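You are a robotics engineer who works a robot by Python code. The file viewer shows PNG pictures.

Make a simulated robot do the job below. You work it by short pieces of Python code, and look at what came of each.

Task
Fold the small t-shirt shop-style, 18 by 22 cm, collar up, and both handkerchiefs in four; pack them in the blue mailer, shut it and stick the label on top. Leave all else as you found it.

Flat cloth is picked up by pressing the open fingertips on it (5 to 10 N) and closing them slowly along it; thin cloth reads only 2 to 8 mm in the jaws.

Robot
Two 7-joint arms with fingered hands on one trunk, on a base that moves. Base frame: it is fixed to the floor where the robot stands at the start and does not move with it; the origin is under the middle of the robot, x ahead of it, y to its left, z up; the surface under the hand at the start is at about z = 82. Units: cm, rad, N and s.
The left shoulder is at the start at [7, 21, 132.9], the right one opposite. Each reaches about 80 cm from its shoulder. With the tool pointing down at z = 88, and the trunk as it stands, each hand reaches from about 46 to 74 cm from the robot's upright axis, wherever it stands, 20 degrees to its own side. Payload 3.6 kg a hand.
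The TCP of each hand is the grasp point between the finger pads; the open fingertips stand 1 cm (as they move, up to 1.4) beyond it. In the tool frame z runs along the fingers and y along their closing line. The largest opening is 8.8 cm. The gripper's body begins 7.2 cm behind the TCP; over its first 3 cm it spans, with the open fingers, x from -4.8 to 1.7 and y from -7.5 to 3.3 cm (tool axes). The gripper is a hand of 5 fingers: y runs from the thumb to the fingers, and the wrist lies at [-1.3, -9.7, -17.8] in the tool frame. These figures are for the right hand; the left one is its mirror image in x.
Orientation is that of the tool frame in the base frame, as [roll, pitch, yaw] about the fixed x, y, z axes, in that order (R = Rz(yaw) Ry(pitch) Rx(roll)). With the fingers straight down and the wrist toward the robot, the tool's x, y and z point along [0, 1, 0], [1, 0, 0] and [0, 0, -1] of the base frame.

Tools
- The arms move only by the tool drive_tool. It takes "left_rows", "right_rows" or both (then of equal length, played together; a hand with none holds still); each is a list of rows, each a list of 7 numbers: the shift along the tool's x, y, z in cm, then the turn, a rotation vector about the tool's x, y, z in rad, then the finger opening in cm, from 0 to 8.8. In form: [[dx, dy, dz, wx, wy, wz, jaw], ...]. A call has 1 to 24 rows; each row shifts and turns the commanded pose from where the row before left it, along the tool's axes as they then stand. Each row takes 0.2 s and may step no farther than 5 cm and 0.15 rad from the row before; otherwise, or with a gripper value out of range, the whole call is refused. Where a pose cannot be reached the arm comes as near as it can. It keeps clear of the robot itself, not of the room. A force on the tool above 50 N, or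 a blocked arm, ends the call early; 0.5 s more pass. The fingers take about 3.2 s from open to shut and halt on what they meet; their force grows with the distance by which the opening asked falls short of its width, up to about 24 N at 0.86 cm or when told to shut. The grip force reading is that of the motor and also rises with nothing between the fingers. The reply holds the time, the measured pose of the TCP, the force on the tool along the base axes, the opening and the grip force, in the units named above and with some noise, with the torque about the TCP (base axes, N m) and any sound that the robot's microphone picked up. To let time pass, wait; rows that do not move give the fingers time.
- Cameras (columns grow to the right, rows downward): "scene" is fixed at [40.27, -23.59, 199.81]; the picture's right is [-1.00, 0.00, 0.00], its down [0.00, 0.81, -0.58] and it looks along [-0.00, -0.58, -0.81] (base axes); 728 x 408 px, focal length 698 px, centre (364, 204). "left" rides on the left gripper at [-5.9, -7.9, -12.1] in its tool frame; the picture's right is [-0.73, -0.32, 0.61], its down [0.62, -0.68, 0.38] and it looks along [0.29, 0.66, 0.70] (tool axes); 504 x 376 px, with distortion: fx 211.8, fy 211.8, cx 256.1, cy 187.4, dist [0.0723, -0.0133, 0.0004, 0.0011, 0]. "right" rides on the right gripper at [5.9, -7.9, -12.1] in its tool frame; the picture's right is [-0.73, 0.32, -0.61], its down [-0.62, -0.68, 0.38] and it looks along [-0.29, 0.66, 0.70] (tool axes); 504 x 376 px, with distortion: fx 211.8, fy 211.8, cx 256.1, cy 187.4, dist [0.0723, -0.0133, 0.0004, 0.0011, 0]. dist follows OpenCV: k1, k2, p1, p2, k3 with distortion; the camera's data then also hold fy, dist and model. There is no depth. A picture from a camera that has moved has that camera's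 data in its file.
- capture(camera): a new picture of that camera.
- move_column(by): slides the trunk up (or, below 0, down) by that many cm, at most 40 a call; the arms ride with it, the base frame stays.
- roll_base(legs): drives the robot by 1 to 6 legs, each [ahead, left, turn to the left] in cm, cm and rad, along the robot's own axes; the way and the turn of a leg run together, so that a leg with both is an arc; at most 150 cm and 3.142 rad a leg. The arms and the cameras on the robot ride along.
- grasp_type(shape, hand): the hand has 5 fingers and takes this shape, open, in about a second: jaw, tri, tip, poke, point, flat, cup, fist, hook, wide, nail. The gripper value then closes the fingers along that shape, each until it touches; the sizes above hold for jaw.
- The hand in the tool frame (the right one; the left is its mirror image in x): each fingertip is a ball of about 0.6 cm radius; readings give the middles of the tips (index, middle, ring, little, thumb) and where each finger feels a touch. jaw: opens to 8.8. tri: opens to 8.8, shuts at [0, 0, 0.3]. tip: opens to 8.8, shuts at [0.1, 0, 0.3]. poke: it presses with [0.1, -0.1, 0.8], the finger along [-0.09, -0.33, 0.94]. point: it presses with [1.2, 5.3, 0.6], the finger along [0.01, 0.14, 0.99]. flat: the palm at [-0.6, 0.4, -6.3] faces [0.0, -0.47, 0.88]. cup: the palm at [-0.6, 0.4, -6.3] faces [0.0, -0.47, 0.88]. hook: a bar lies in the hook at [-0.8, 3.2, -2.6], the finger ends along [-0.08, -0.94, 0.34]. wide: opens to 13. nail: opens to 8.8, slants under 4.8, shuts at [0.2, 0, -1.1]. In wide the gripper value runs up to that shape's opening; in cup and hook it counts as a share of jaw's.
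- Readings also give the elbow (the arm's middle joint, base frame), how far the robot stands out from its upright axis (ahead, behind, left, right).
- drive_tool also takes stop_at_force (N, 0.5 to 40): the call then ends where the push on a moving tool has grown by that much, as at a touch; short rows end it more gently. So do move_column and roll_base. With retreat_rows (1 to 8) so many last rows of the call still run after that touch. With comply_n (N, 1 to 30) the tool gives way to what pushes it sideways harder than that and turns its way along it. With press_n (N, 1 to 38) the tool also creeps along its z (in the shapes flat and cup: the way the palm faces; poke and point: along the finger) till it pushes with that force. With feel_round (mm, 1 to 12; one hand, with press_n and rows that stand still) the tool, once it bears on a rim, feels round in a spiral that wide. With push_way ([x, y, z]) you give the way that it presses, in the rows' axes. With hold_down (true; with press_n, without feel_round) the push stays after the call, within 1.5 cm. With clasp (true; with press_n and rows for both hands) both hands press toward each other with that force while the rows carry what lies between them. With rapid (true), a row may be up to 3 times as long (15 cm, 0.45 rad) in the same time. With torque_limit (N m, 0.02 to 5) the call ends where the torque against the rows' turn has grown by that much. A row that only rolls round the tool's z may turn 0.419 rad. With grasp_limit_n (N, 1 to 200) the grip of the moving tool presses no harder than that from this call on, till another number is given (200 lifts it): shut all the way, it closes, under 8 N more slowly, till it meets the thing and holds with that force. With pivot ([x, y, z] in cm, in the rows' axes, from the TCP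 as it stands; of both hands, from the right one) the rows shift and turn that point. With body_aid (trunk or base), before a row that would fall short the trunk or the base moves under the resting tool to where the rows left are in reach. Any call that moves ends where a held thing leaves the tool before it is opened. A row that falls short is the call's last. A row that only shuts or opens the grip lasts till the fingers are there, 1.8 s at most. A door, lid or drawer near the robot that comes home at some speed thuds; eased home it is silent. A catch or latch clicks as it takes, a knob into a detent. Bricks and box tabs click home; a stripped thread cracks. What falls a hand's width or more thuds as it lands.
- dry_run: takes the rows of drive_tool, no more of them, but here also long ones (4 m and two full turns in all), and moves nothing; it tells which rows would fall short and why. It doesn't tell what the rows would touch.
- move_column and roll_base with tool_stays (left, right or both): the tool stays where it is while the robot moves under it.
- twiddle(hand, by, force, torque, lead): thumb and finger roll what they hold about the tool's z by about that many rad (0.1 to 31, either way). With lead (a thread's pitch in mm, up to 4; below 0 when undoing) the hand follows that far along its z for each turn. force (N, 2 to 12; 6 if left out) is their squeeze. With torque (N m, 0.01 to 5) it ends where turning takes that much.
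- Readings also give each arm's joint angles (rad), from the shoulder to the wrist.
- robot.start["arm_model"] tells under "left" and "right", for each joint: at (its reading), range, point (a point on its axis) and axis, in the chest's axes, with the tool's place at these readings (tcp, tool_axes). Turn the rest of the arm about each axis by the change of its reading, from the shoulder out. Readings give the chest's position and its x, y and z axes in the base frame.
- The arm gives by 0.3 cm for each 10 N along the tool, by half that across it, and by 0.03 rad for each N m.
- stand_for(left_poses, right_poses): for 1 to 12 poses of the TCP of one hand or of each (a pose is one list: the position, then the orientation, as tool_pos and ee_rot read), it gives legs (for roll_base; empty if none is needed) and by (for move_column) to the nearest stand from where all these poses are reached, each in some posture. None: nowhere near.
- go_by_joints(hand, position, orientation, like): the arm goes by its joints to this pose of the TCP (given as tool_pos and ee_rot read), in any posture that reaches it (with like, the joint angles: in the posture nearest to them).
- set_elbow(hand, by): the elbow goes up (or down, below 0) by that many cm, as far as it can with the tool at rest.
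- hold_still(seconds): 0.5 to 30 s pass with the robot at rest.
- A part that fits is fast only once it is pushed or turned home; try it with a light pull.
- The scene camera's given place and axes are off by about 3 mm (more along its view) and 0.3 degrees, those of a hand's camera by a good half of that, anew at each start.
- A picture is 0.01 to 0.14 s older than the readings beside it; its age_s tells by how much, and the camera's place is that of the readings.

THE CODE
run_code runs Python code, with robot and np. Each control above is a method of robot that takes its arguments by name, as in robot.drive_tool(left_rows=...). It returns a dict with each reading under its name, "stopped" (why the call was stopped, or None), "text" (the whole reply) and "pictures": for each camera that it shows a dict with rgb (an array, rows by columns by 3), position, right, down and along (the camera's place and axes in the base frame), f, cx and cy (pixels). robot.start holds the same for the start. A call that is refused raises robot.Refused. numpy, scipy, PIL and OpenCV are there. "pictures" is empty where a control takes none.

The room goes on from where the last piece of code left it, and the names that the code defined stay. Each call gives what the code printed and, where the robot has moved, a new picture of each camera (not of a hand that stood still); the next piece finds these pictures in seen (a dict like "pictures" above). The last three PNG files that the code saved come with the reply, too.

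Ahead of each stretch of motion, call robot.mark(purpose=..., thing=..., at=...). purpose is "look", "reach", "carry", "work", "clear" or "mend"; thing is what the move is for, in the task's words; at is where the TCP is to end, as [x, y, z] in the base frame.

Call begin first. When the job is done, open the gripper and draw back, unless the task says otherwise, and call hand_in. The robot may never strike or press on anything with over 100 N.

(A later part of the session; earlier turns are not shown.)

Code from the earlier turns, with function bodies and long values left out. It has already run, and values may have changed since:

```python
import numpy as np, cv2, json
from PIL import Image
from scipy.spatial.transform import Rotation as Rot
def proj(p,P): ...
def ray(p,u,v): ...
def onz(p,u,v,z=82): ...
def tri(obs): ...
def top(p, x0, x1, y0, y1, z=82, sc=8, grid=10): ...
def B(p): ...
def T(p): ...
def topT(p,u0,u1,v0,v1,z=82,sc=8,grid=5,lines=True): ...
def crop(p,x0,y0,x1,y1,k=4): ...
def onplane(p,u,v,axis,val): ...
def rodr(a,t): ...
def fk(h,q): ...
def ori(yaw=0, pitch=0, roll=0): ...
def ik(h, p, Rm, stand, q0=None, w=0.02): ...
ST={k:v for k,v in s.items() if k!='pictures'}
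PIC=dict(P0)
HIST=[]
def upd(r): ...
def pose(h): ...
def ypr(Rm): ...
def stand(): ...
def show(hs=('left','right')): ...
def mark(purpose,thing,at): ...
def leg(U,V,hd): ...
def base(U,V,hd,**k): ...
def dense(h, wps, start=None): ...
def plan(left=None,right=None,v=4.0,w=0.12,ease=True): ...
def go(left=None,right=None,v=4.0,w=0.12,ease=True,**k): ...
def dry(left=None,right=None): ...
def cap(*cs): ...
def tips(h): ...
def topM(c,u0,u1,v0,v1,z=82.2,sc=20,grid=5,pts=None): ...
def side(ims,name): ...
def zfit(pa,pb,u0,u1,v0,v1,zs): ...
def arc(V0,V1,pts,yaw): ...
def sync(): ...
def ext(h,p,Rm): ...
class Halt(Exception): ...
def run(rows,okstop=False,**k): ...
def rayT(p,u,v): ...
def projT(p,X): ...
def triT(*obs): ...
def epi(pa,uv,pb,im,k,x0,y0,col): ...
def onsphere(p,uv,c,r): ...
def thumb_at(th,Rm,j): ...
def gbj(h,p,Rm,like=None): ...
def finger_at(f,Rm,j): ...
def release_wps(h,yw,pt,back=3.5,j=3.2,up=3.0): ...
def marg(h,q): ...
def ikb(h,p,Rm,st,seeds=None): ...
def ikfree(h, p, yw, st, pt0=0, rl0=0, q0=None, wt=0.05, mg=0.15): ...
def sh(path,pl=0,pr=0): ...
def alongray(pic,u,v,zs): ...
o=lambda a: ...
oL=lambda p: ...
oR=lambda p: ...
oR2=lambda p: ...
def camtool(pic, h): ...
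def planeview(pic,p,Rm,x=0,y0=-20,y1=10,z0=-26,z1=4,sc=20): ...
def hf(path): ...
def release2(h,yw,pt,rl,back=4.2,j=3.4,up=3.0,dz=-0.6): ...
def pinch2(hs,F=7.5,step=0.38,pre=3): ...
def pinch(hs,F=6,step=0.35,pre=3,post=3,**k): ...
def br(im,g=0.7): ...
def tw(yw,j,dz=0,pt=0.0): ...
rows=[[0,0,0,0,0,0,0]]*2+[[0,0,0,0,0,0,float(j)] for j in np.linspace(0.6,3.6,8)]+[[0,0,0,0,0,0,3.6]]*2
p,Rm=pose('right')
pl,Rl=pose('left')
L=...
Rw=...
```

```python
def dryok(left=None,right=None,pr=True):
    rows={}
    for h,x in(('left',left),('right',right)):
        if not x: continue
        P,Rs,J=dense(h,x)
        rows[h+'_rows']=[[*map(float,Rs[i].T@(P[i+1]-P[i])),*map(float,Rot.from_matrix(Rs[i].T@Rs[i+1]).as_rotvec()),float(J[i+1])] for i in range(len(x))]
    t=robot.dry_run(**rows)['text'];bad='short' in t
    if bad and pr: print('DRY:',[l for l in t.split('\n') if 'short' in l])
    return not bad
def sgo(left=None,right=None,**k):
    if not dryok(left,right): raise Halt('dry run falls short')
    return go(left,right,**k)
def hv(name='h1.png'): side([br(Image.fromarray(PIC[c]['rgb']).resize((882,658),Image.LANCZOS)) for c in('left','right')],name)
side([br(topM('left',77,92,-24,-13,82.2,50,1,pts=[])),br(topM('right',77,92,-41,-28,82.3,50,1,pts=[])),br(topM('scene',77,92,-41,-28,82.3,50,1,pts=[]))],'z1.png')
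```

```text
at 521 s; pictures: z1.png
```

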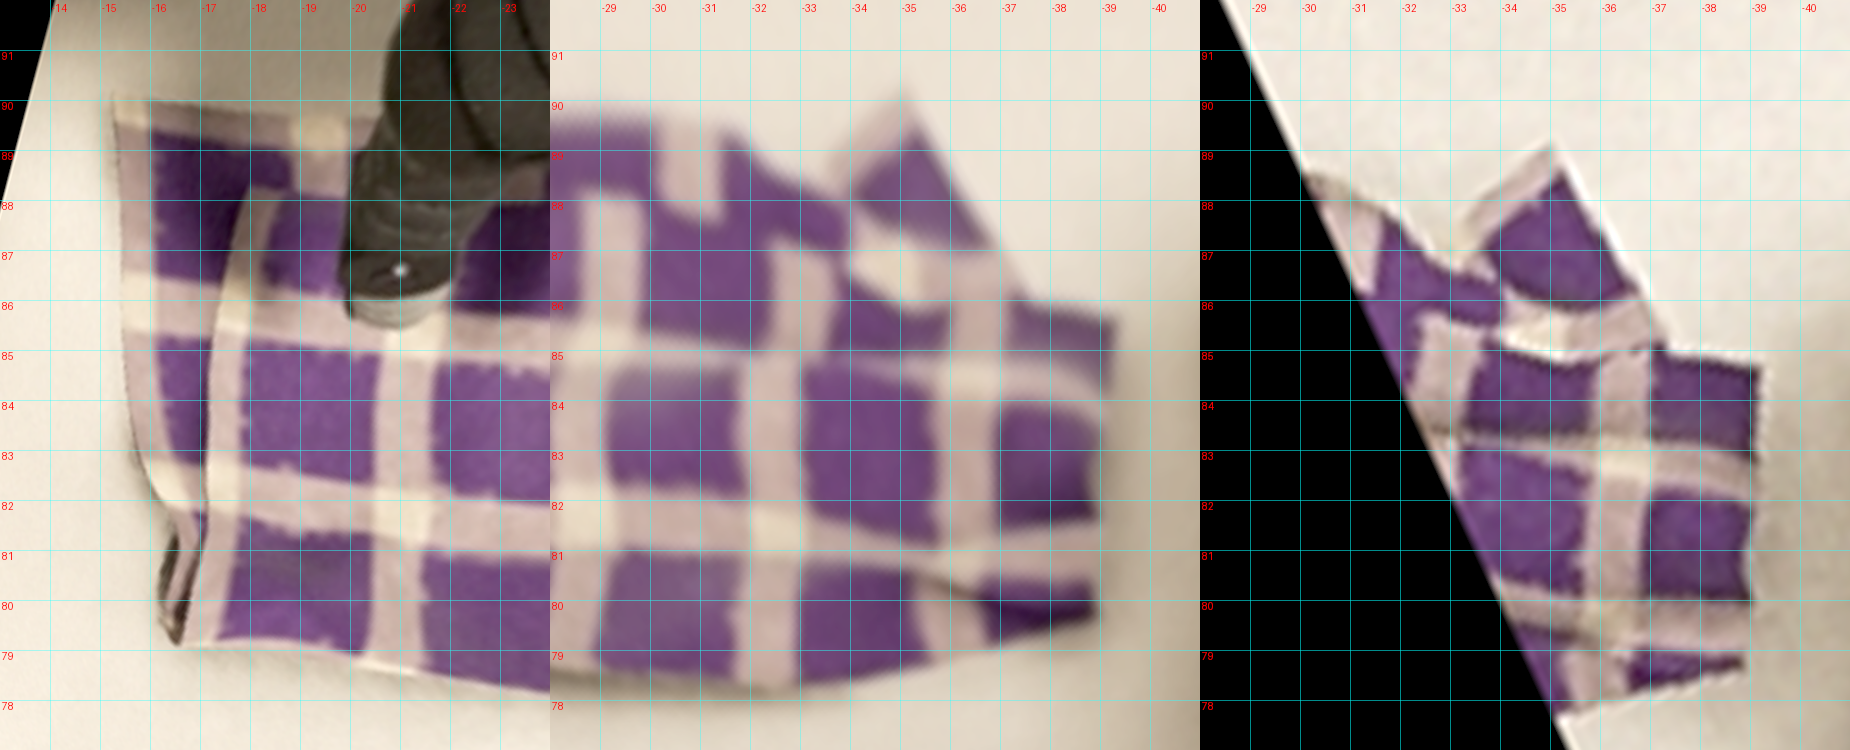

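```python
mark('mend','purple handkerchief',[87.05,-16.35,83.4])
L=[([85.3,-19.3,87.3],ori(-55,0),3.0),([86.6,-17.0,86.6],ori(-22,0),3.4),([87.05,-16.35,84.6],ori(-8,0),3.4)]
Rw=[([81,-37.8,91.5],ori(5,10),2.2),([86.5,-36.0,87.5],ori(6,3),0.6),([88.0,-35.6,84.8],ori(6,0),0)]
sgo(L,Rw,v=2.2,w=.14)
cap();show();hv()
side([br(topM('left',77,93,-24,-12,82.2,45,1)),br(topM('right',77,93,-41,-28,82.3,45,1)),br(topM('scene',77,93,-41,-28,82.3,45,1))],'z1.png')
```

```text
left joints allow a turn about the tool's z of: [1.92, -0.524]|right joints allow a turn about the tool's z of: [1.571, -0.698]
t 523.9 stand [ 32.14 -30.02   1.89 125.36] stopped None
left [ 87.01 -16.37  84.61] ypr [-7.8 -0.1  0.4] F [-0.7 -0.2 -0.8] w 3.43 gf 0.1 elb [ 54.   4. 102.] q [ 0.54  0.49 -0.84  1.63  0.33 -1.13  0.66]
right [ 88.02 -35.66  84.78] ypr [ 6.   0.  -0.1] F [ 0.1 -0.  -0.4] w 0.0 gf 2.7 elb [ 69. -59. 120.] q [ 1.46  0.39 -2.17  1.57  0.6  -0.86  1.74]
at 524 s; pictures: scene, right, left, h1.png, z1.png
```

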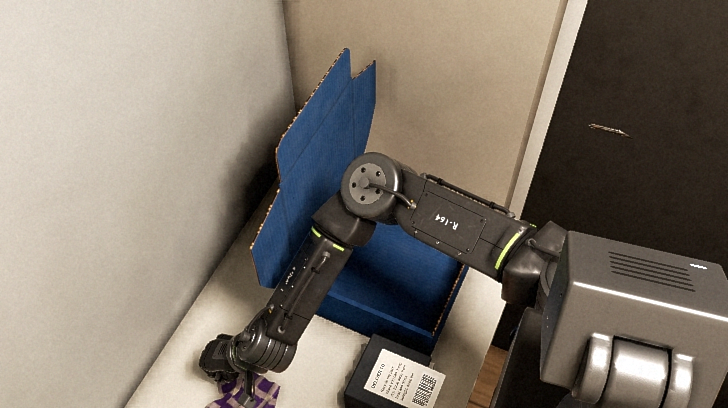

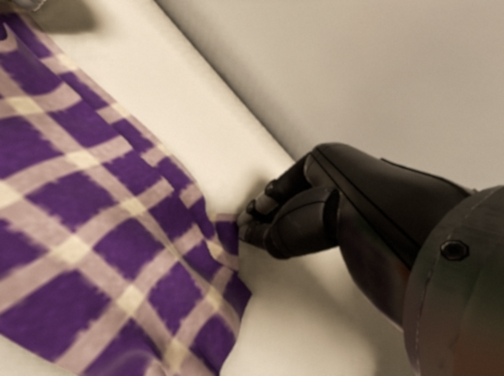

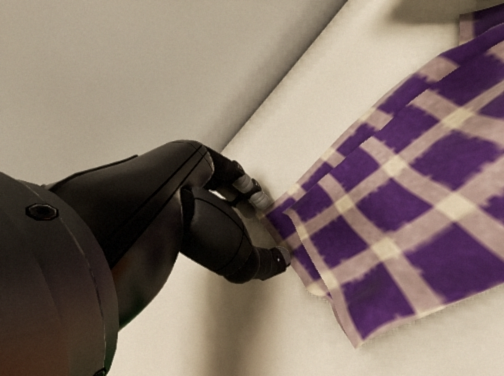

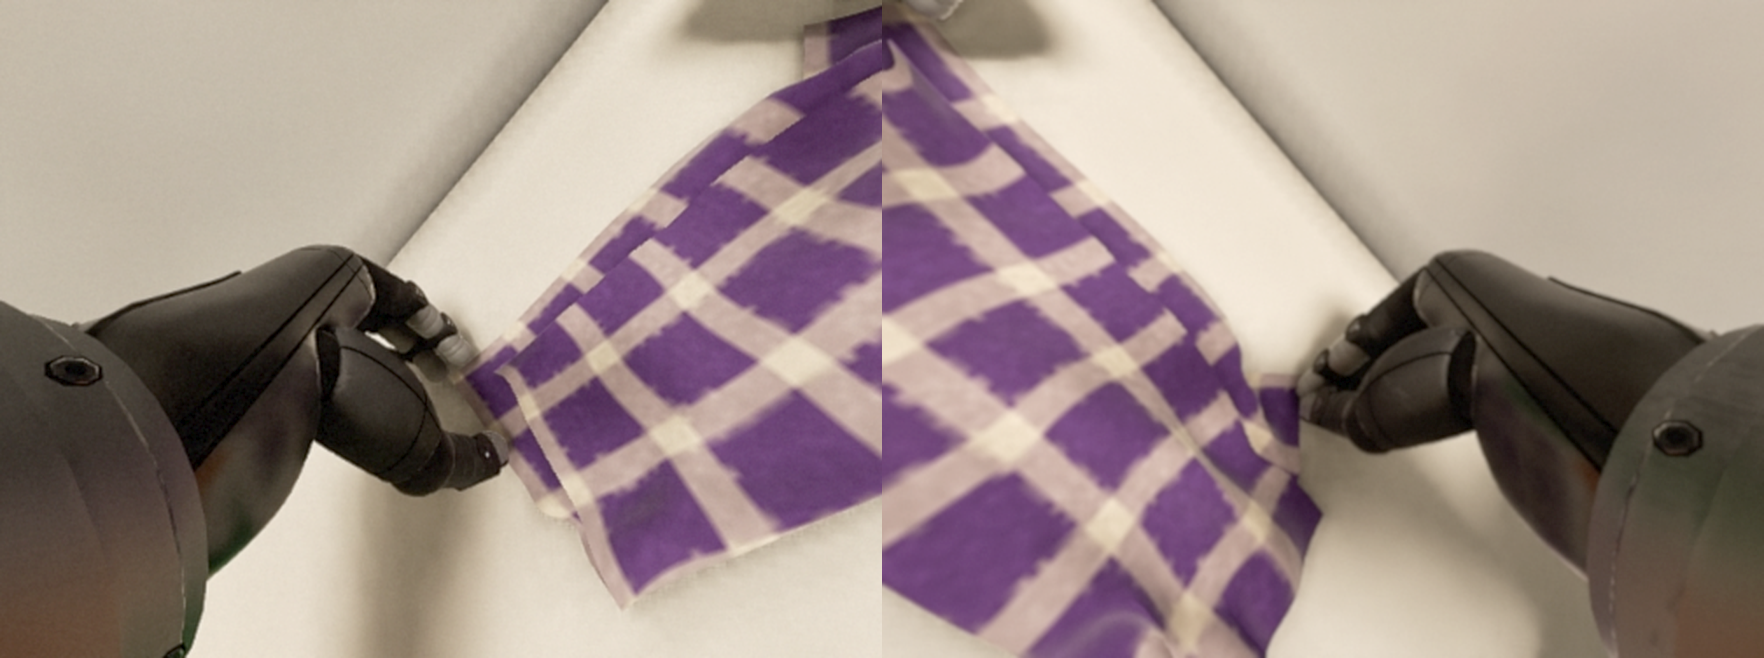

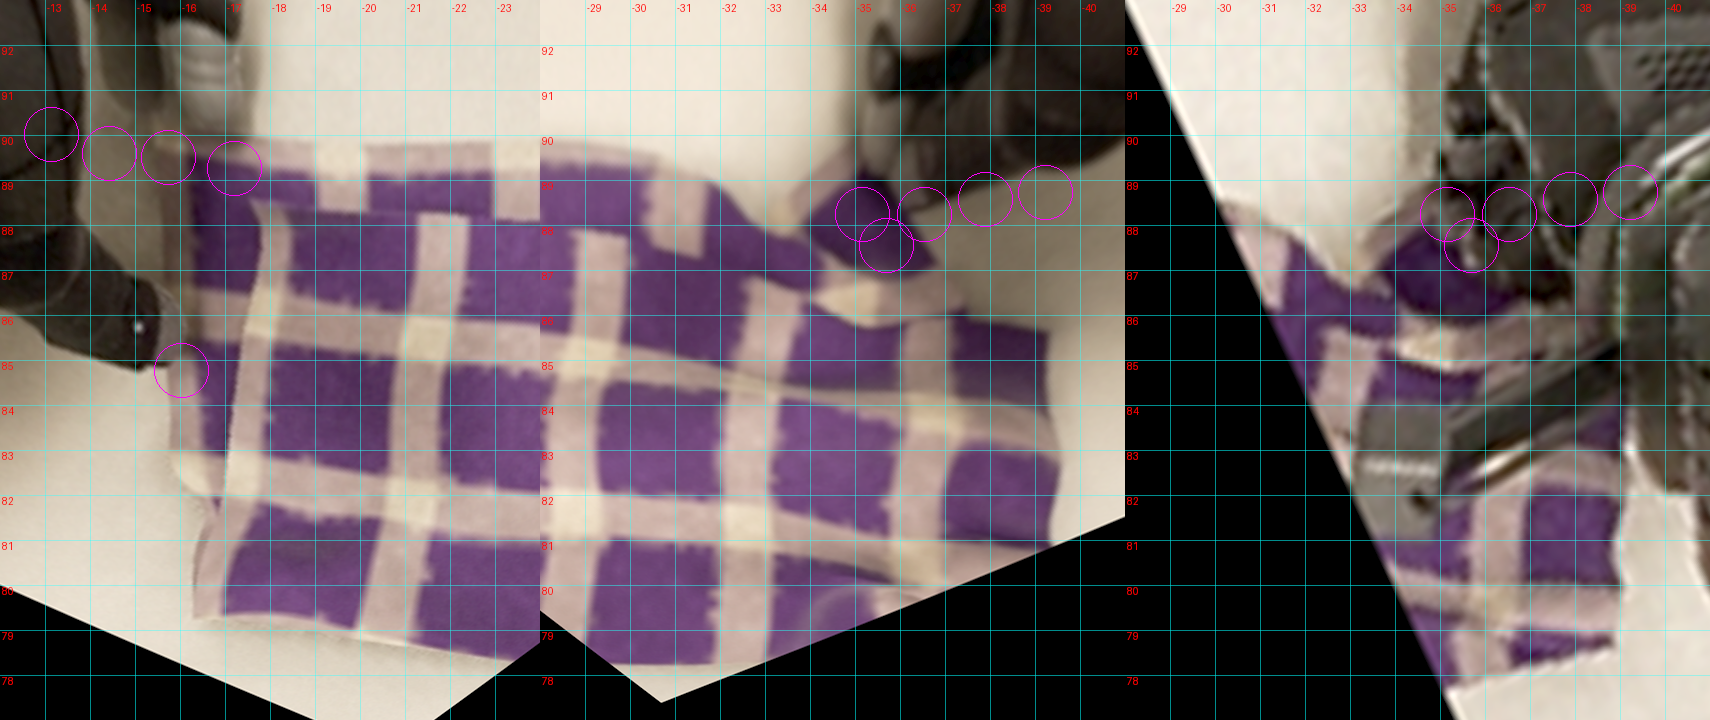

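```python
go(left=[([87.05,-16.55,83.3],ori(-7,0),3.4)],v=1.0)
pinch2(['left'],F=7,step=.38,pre=3)
mark('mend','purple handkerchief',[88.3,-37.9,83.0])
go(right=[([88.05,-35.55,83.25],ori(6,0),0)],v=1.0)
run({'right_rows':[[0,0,0,0,0,0,0]]*3},press_n=4)
p,Rm=pose('right');show(['right'])
d=Rm.T@np.array([0.3,-2.3,0])/5
run({'right_rows':[[*map(float,d),0,0,0,0]]*5},press_n=4,okstop=True)
p,Rm=pose('right')
go(right=[(p+[0,0,1.0],Rm,0),(p+[-.2,0.8,2.0],ori(8,0),2.6)],v=.8)
cap();show();hv()
side([br(topM('left',77,93,-24,-12,82.2,45,1)),br(topM('right',77,93,-41,-28,82.3,45,1)),br(topM('scene',77,93,-41,-28,82.3,45,1))],'z1.png')
```

```text
left joints allow a turn about the tool's z of: [1.92, -0.524]
left joints allow a turn about the tool's z of: [1.92, -0.698]
t 528.8 stand [ 32.14 -30.02   1.89 125.36] stopped None
left [ 87.16 -16.51  82.9 ] ypr [-7.3  0.5 -0.1] F [-0.5  0.5  7.4] w 0.97 gf 11.1 elb [ 54.   3. 102.] q [ 0.52  0.47 -0.85  1.58  0.3  -1.07  0.67]
[[-0.5, 0.86, 0.21], [0.91, 1.01, 0.23], [2.31, 0.64, -0.03], [3.58, 0.92, -0.98], [-0.06, -0.17, -0.03]]
right joints allow a turn about the tool's z of: [1.571, -0.873]
right joints allow a turn about the tool's z of: [1.571, -0.873]
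t 531.1 stand [ 32.14 -30.02   1.89 125.28] stopped None
right [ 88.11 -35.6   82.98] ypr [ 6.   0.2 -0.1] F [ 0.7 -0.2  2.7] w 0.0 gf 10.6 elb [ 69. -59. 119.] q [ 1.42  0.36 -2.19  1.52  0.57 -0.83  1.76]
right joints allow a turn about the tool's z of: [1.745, -1.92]
right joints allow a turn about the tool's z of: [1.745, -0.698]
t 534.1 stand [ 32.14 -30.02   1.89 125.27] stopped None
left [ 87.13 -16.56  82.9 ] ypr [-7.3  0.5 -0.1] F [-0.4  0.8  7.1] w 0.95 gf 10.8 elb [ 54.   3. 102.] q [ 0.52  0.47 -0.85  1.58  0.3  -1.07  0.67]
right [ 88.16 -37.03  84.72] ypr [ 7.9 -0.1  0.3] F [ 0.7 -0.5 -0.9] w 2.33 gf 0.0 elb [ 69. -61. 121.] q [ 1.46  0.43 -2.18  1.58  0.59 -0.81  1.7 ]
at 534 s; pictures: scene, right, left, h1.png, z1.png
```

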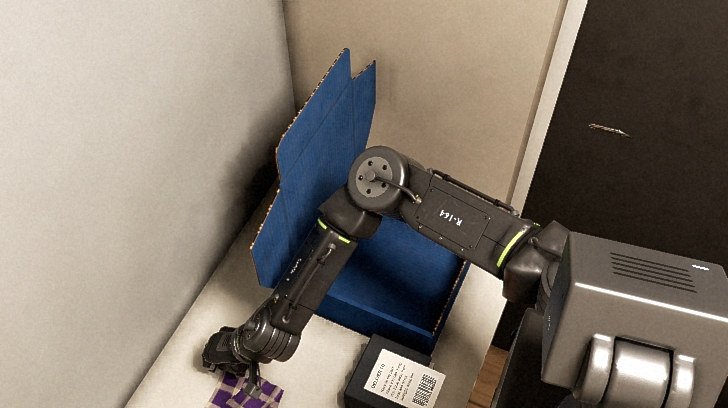

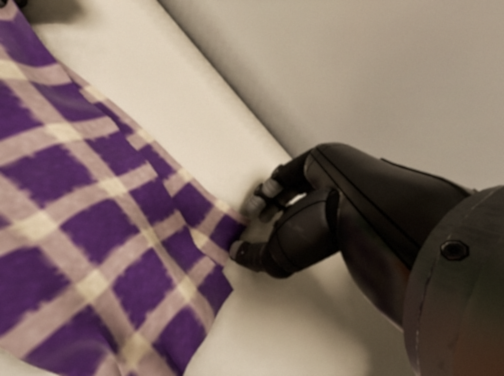

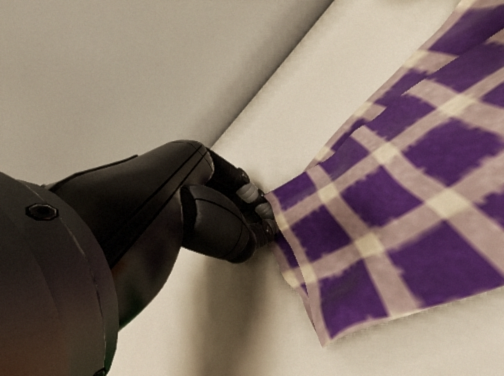

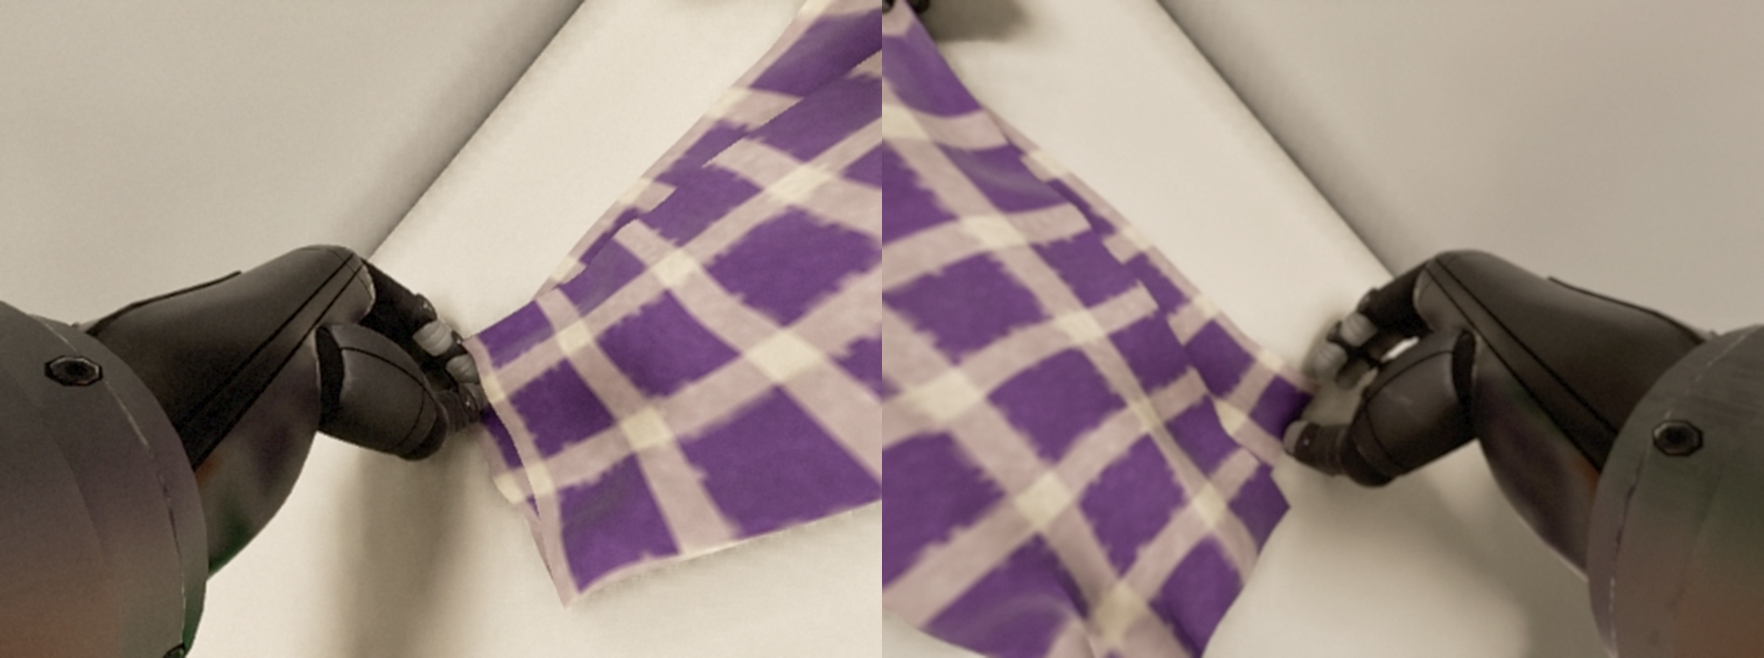

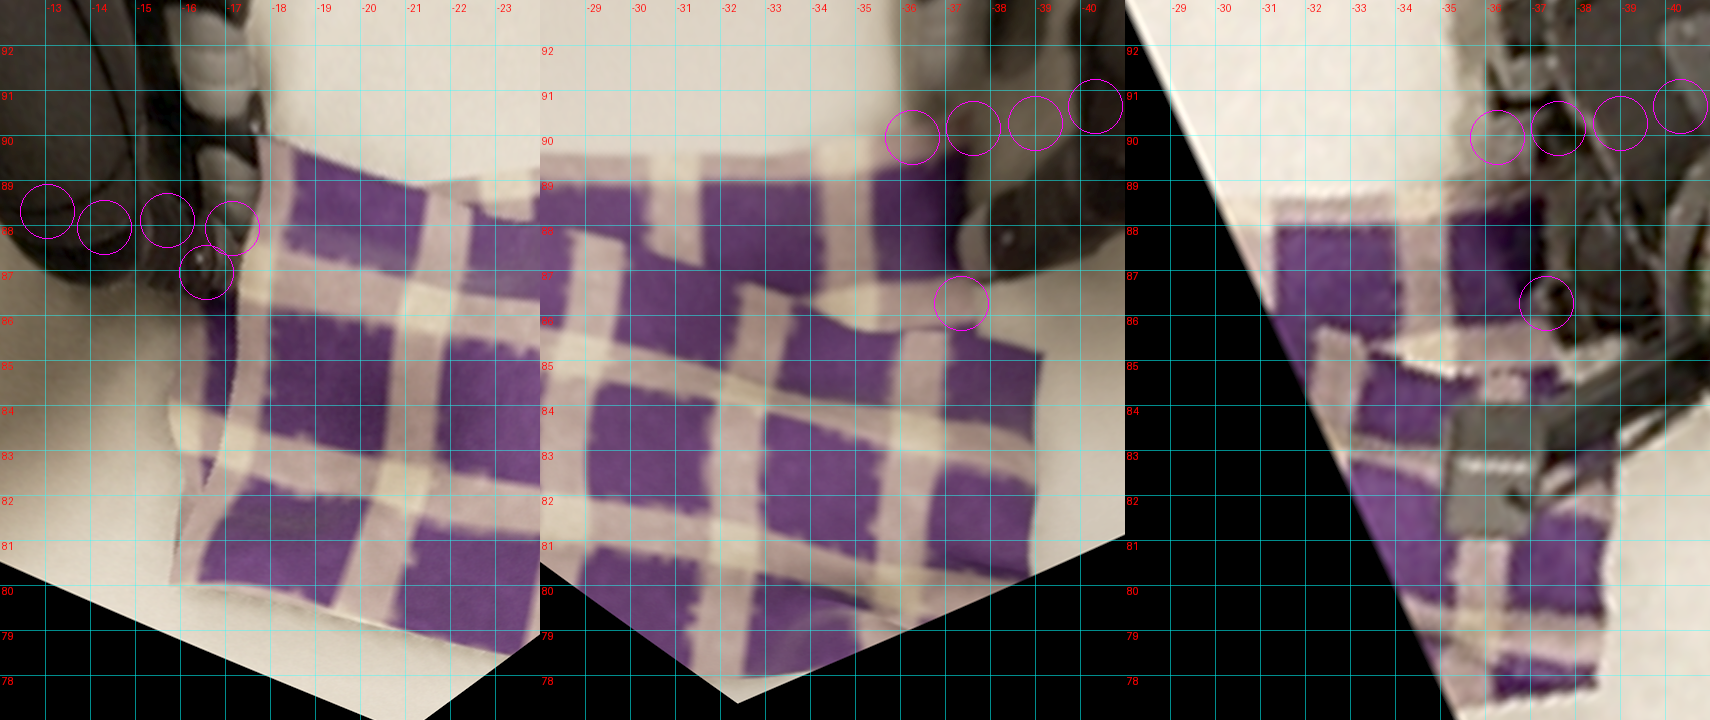

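```python
mark('mend','purple handkerchief',[87.75,-36.2,83.0])
go(right=[([87.8,-36.3,84.2],ori(6,0),2.3),([87.75,-36.2,83.25],ori(5,0),2.3)],v=.8)
pinch2(['right'],F=7,step=.33,pre=3)
pl,Rl=pose('left');pr,Rr=pose('right')
mark('mend','purple handkerchief',[88,-36,89])
go([(pl+[0,-.1,1.5],Rl,0),(pl+[-.5,-.3,6],ori(-7,8),0)],[(pr+[0,.1,1.5],Rr,0),(pr+[-1,.3,6],ori(6,8),0)],v=1.0,okstop=True)
cap();show();hv()
print(ST['left_fingertips'],ST['right_fingertips'])
```

```text
right joints allow a turn about the tool's z of: [1.571, -0.873]
right joints allow a turn about the tool's z of: [1.571, -0.873]
t 538.9 stand [ 32.14 -30.02   1.89 125.27] stopped None
right [ 87.8  -36.16  82.87] ypr [ 5.1  0.2 -0.1] F [1.1 0.5 6.4] w 0.86 gf 10.8 elb [ 69. -59. 119.] q [ 1.4   0.39 -2.16  1.53  0.56 -0.85  1.75]
[[0.4, 0.68, 0.24], [-0.99, 0.75, 0.23], [-2.34, 0.53, 0.02], [-3.71, 0.7, -1.03], [0.0, -0.29, -0.03]]
left joints allow a turn about the tool's z of: [1.92, -0.349]|right joints allow a turn about the tool's z of: [1.745, -2.269]|stopped in row 4 (left hand): the held thing left the tool; the commanded pose is now the measured one
STOP stopped in row 4 (left hand): the held thing left the tool; the commanded pose is now the measured one
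t 540.0 stand [ 32.14 -30.02   1.89 125.26] stopped stopped in row 4 (left hand): the held thing left the tool; the commanded pose is now the measured one
left [ 87.03 -16.71  85.22] ypr [-7.4  2.  -0. ] F [-0.7 -0.4 -1.3] w 0.0 gf 2.3 elb [ 54.   4. 102.] q [ 0.52  0.49 -0.83  1.66  0.29 -1.12  0.68]
right [ 87.67 -36.07  85.23] ypr [ 5.2  1.7 -0. ] F [ 0.8 -0.1 -0.2] w 0.77 gf 10.9 elb [ 69. -60. 120.] q [ 1.44  0.43 -2.14  1.62  0.54 -0.91  1.76]
[[-0.52, 0.73, 0.43], [0.97, 0.61, 0.24], [2.27, 0.06, -0.02], [3.6, 0.2, -0.96], [-0.01, -0.41, 0.27]] [[0.4, 0.68, 0.24], [-0.99, 0.59, 0.19], [-2.34, 0.53, 0.02], [-3.54, 0.58, -1.01], [0.0, -0.29, -0.03]]
at 540 s; pictures: scene, right, left, h1.png
```

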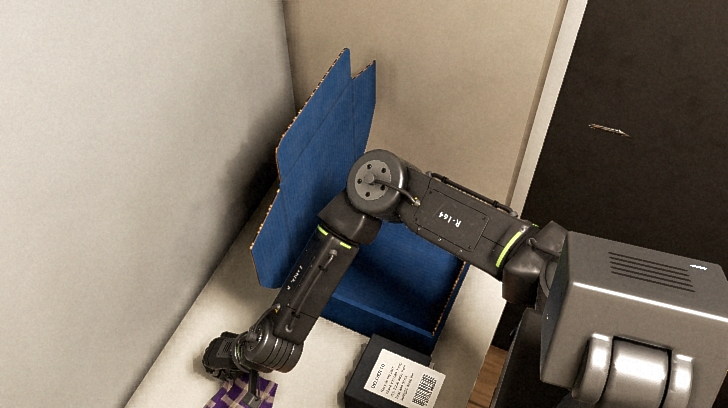

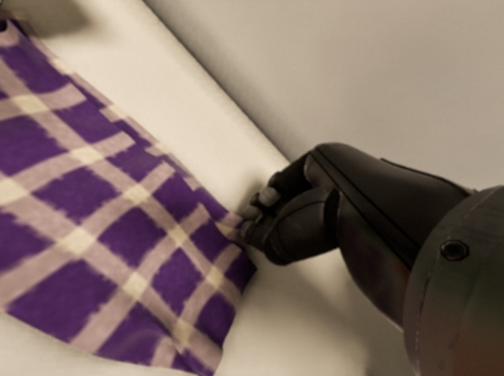

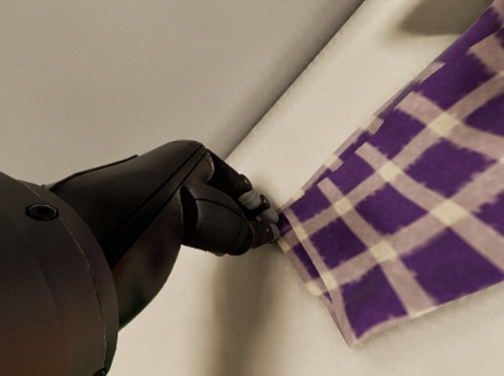

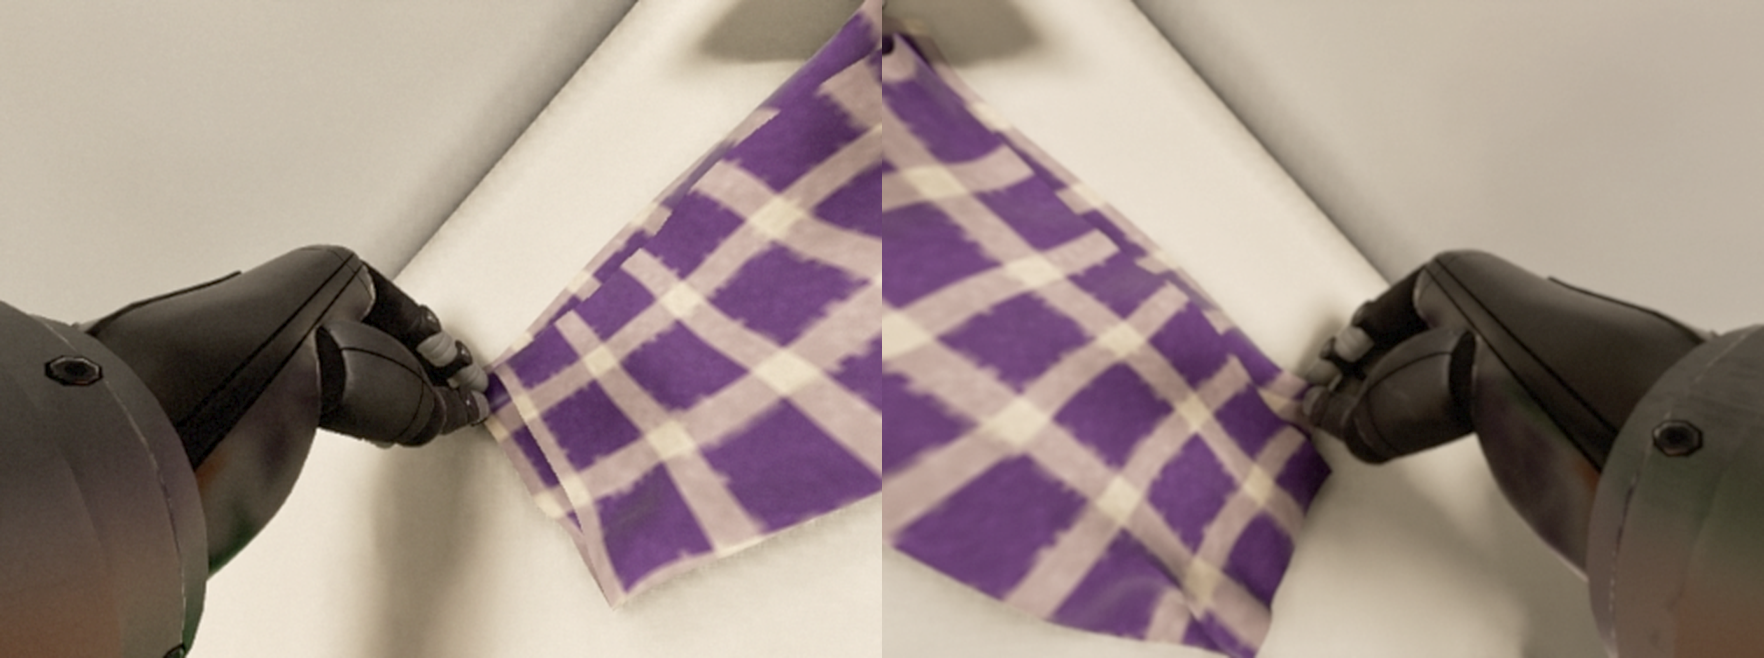

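```python
side([br(crop(PIC['left'],240,160,360,320,6),.6),br(crop(PIC['right'],0,0,100,110,8),.6)],'z1.png')
side([br(topM('left',77,93,-24,-12,82.2,45,1),.6),br(topM('left',77,93,-24,-12,83.2,45,1),.6)],'z2.png')
```

```text
at 540 s; pictures: z1.png, z2.png
```

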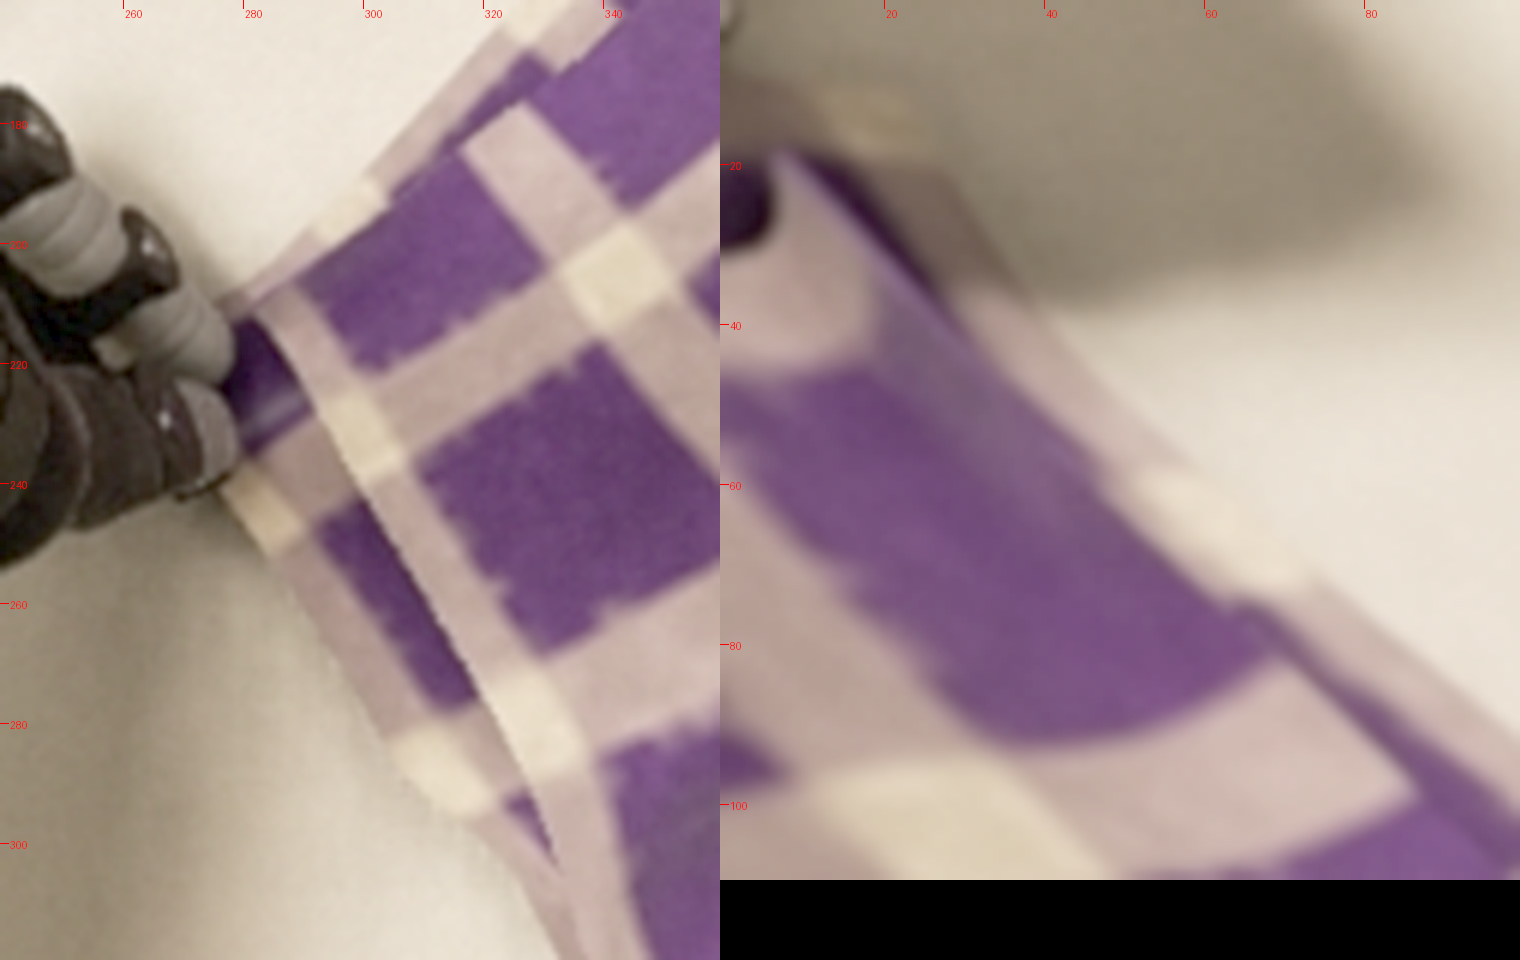

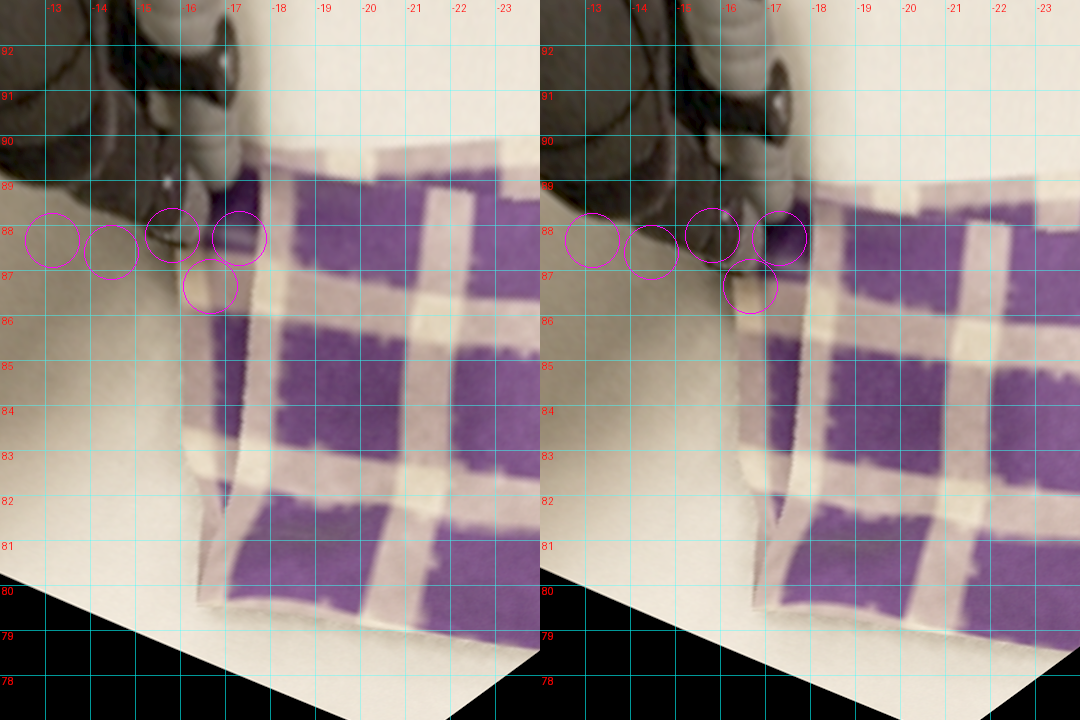

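```python
mark('mend','purple handkerchief',[87.1,-17.55,83.0])
go(left=[([87.0,-16.4,85.0],ori(-7,0),3.2),([87.0,-16.5,83.4],ori(-6,0),3.3),([87.0,-17.55,83.25],ori(-5,0),3.3)],v=[.15,.7,.5])
cap('left');a=br(crop(PIC['left'],220,140,380,340,4),.6)
pinch2(['left'],F=6.5,step=.36,pre=3)
cap('left');b=br(crop(PIC['left'],220,140,380,340,4),.6)
pl,Rl=pose('left')
go([(pl+[0,0,1.2],Rl,0),(pl+[-.1,0,2.6],ori(-6,2),0)],v=.6,okstop=True)
cap();show();hv()
side([a,b,br(crop(PIC['left'],220,140,380,340,4),.6)],'z1.png')
print(ST['left_fingertips'],ST['right_fingertips'])
```

```text
left joints allow a turn about the tool's z of: [1.92, -0.524]
left joints allow a turn about the tool's z of: [1.92, -0.524]
t 546.7 stand [ 32.14 -30.02   1.89 125.27] stopped None
left [ 87.1  -17.61  82.9 ] ypr [-4.9  0.4 -0.1] F [-0.7 -0.1  7.5] w 0.99 gf 11.5 elb [ 54.   2. 101.] q [ 0.52  0.43 -0.84  1.57  0.25 -1.11  0.71]
[[-0.52, 0.9, 0.21], [0.89, 0.9, 0.21], [2.25, 0.59, 0.03], [3.69, 0.85, -0.98], [-0.07, -0.13, -0.09]]
left joints allow a turn about the tool's z of: [1.92, -0.349]|stopped in row 6 (left hand): the held thing left the tool; the commanded pose is now the measured one
STOP stopped in row 6 (left hand): the held thing left the tool; the commanded pose is now the measured one
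t 548.2 stand [ 32.14 -30.02   1.89 125.27] stopped stopped in row 6 (left hand): the held thing left the tool; the commanded pose is now the measured one
left [ 86.9  -17.58  85.09] ypr [-5.9  1.5 -0.2] F [-0.3 -0.7 -0.8] w 0.33 gf 0.1 elb [ 54.   3. 102.] q [ 0.52  0.45 -0.83  1.66  0.26 -1.15  0.7 ]
right [ 87.69 -36.04  85.23] ypr [ 5.2  1.7 -0. ] F [ 0.2 -0.1 -0.8] w 0.37 gf 10.6 elb [ 69. -60. 120.] q [ 1.44  0.42 -2.14  1.62  0.54 -0.91  1.76]
[[-0.48, 0.73, 0.27], [0.86, 0.83, 0.3], [2.29, 0.32, -0.01], [3.72, 0.44, -1.02], [0.04, -0.4, 0.04]] [[0.48, 0.65, 0.31], [-0.99, 0.59, 0.19], [-2.26, 0.18, -0.01], [-3.63, 0.38, -0.95], [0.02, -0.38, 0.11]]
at 549 s; pictures: scene, right, left, h1.png, z1.png
```

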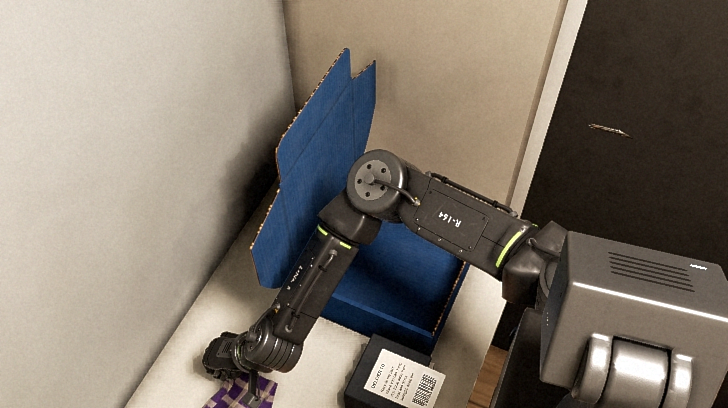

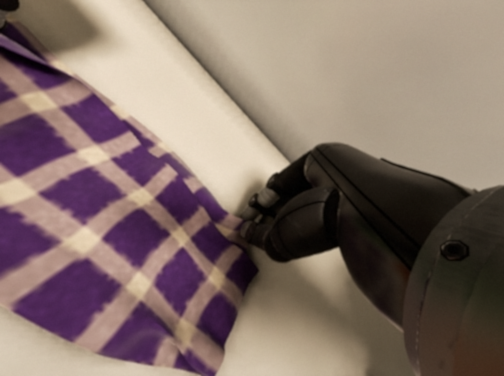

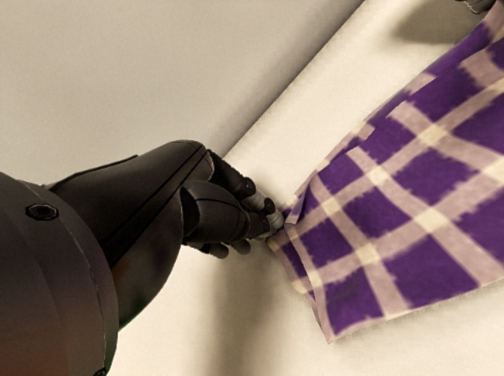

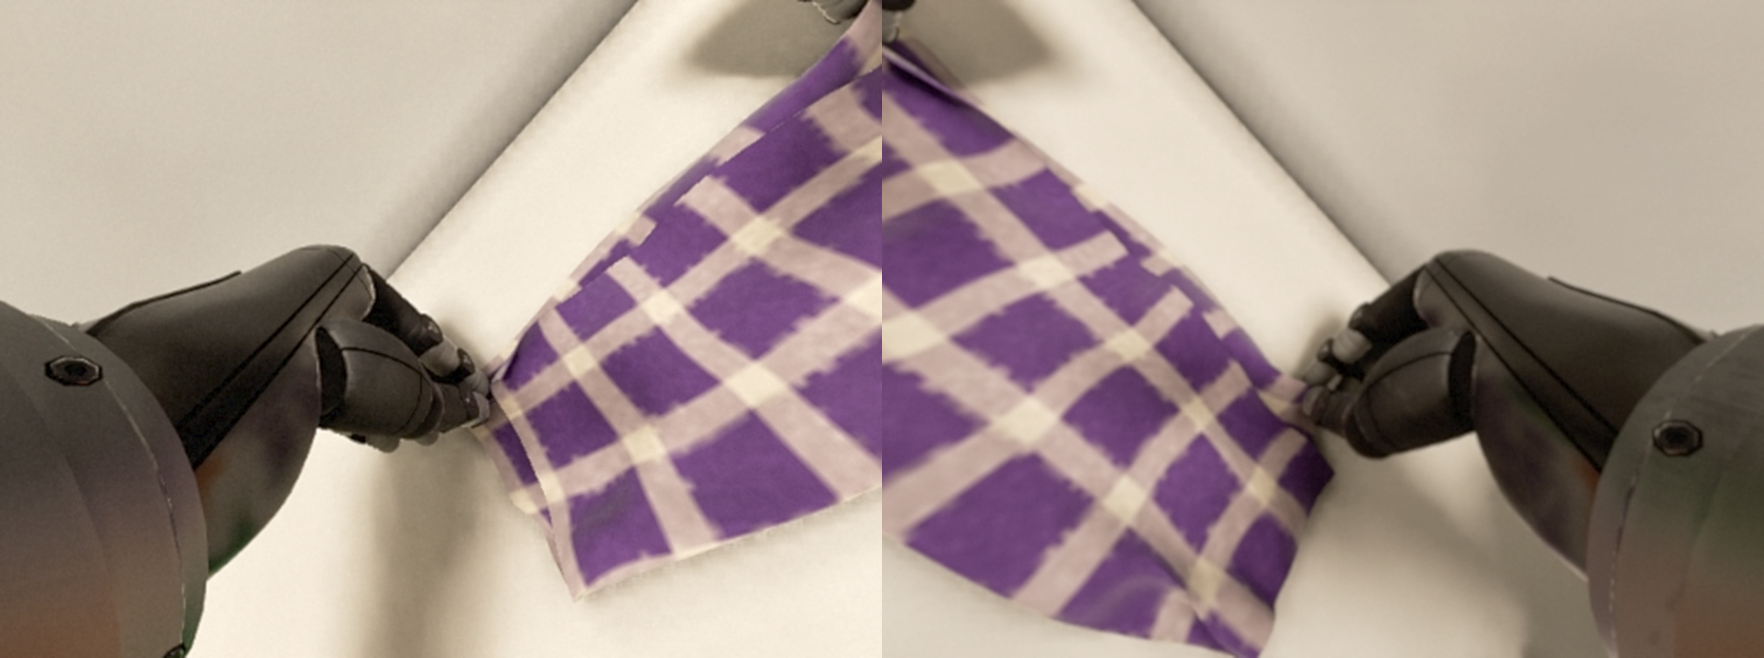

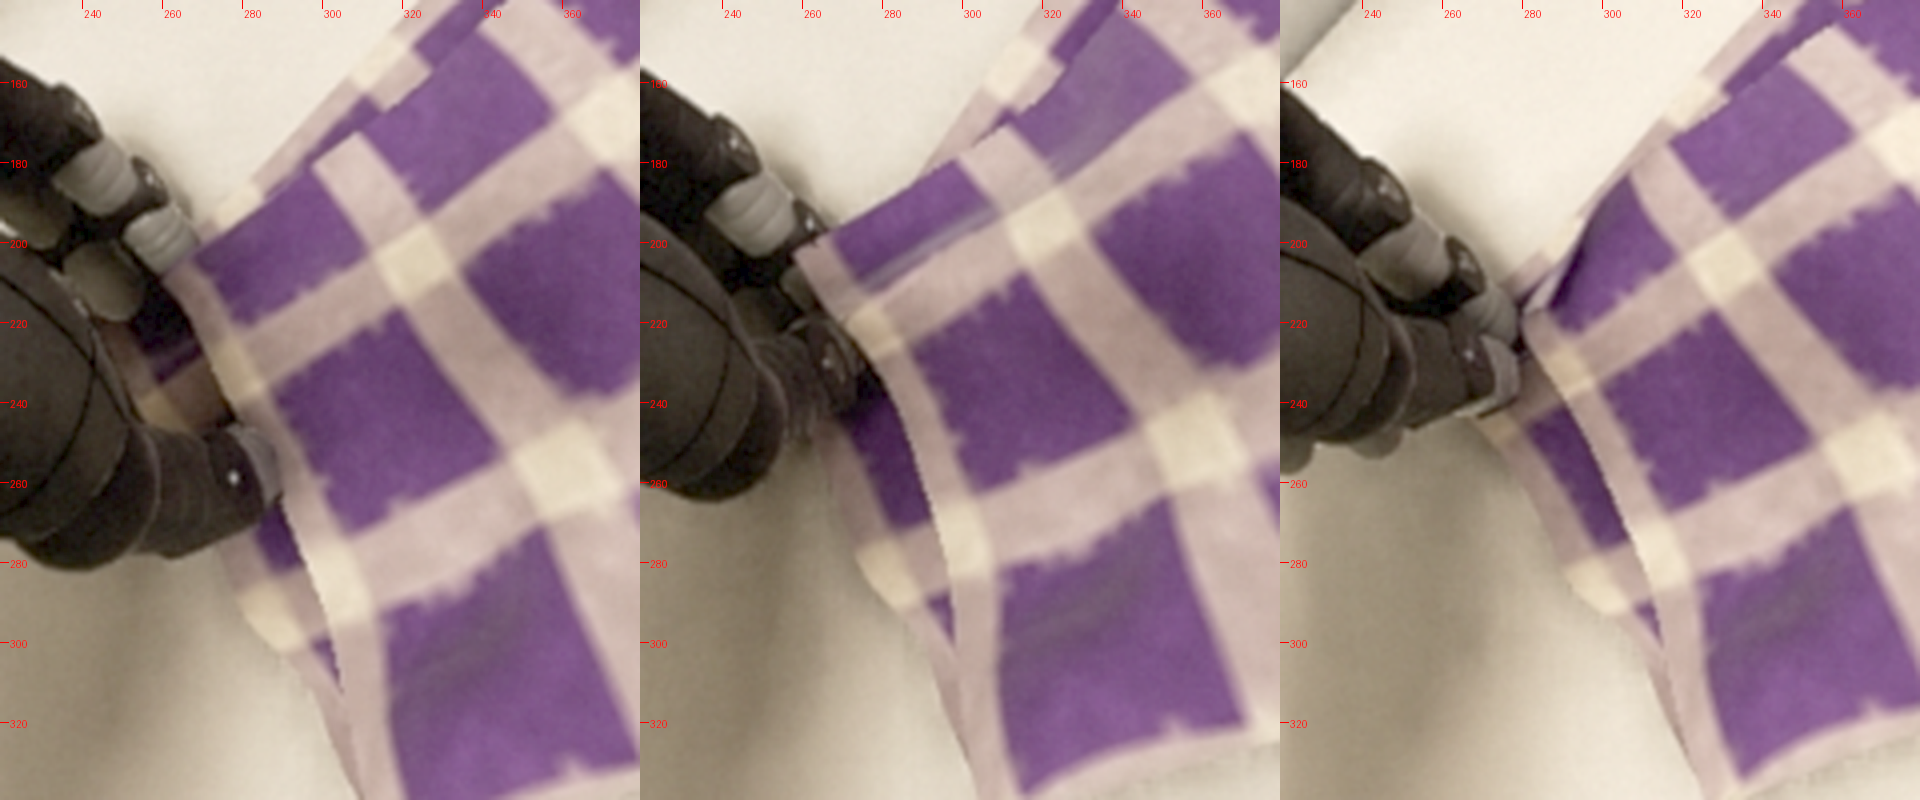

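```python
side([br(crop(HIST[-4]['right'],200,170,300,280,7),.55),br(crop(PIC['right'],200,170,300,280,7),.55),br(crop(PIC['left'],440,0,504,70,7),.55)],'z1.png')
side([br(topM('left',77,93,-26,-12,82.2,45,1),.6),br(topM('right',77,93,-41,-15,82.2,45,1),.6)],'z2.png')
print(ST['right_touch'] if 'right_touch' in ST else [k for k in ST if k.startswith('right')])
```

```text
[[0.92, 1.08, 1.01], None, None, None, None]
at 549 s; pictures: z1.png, z2.png
```

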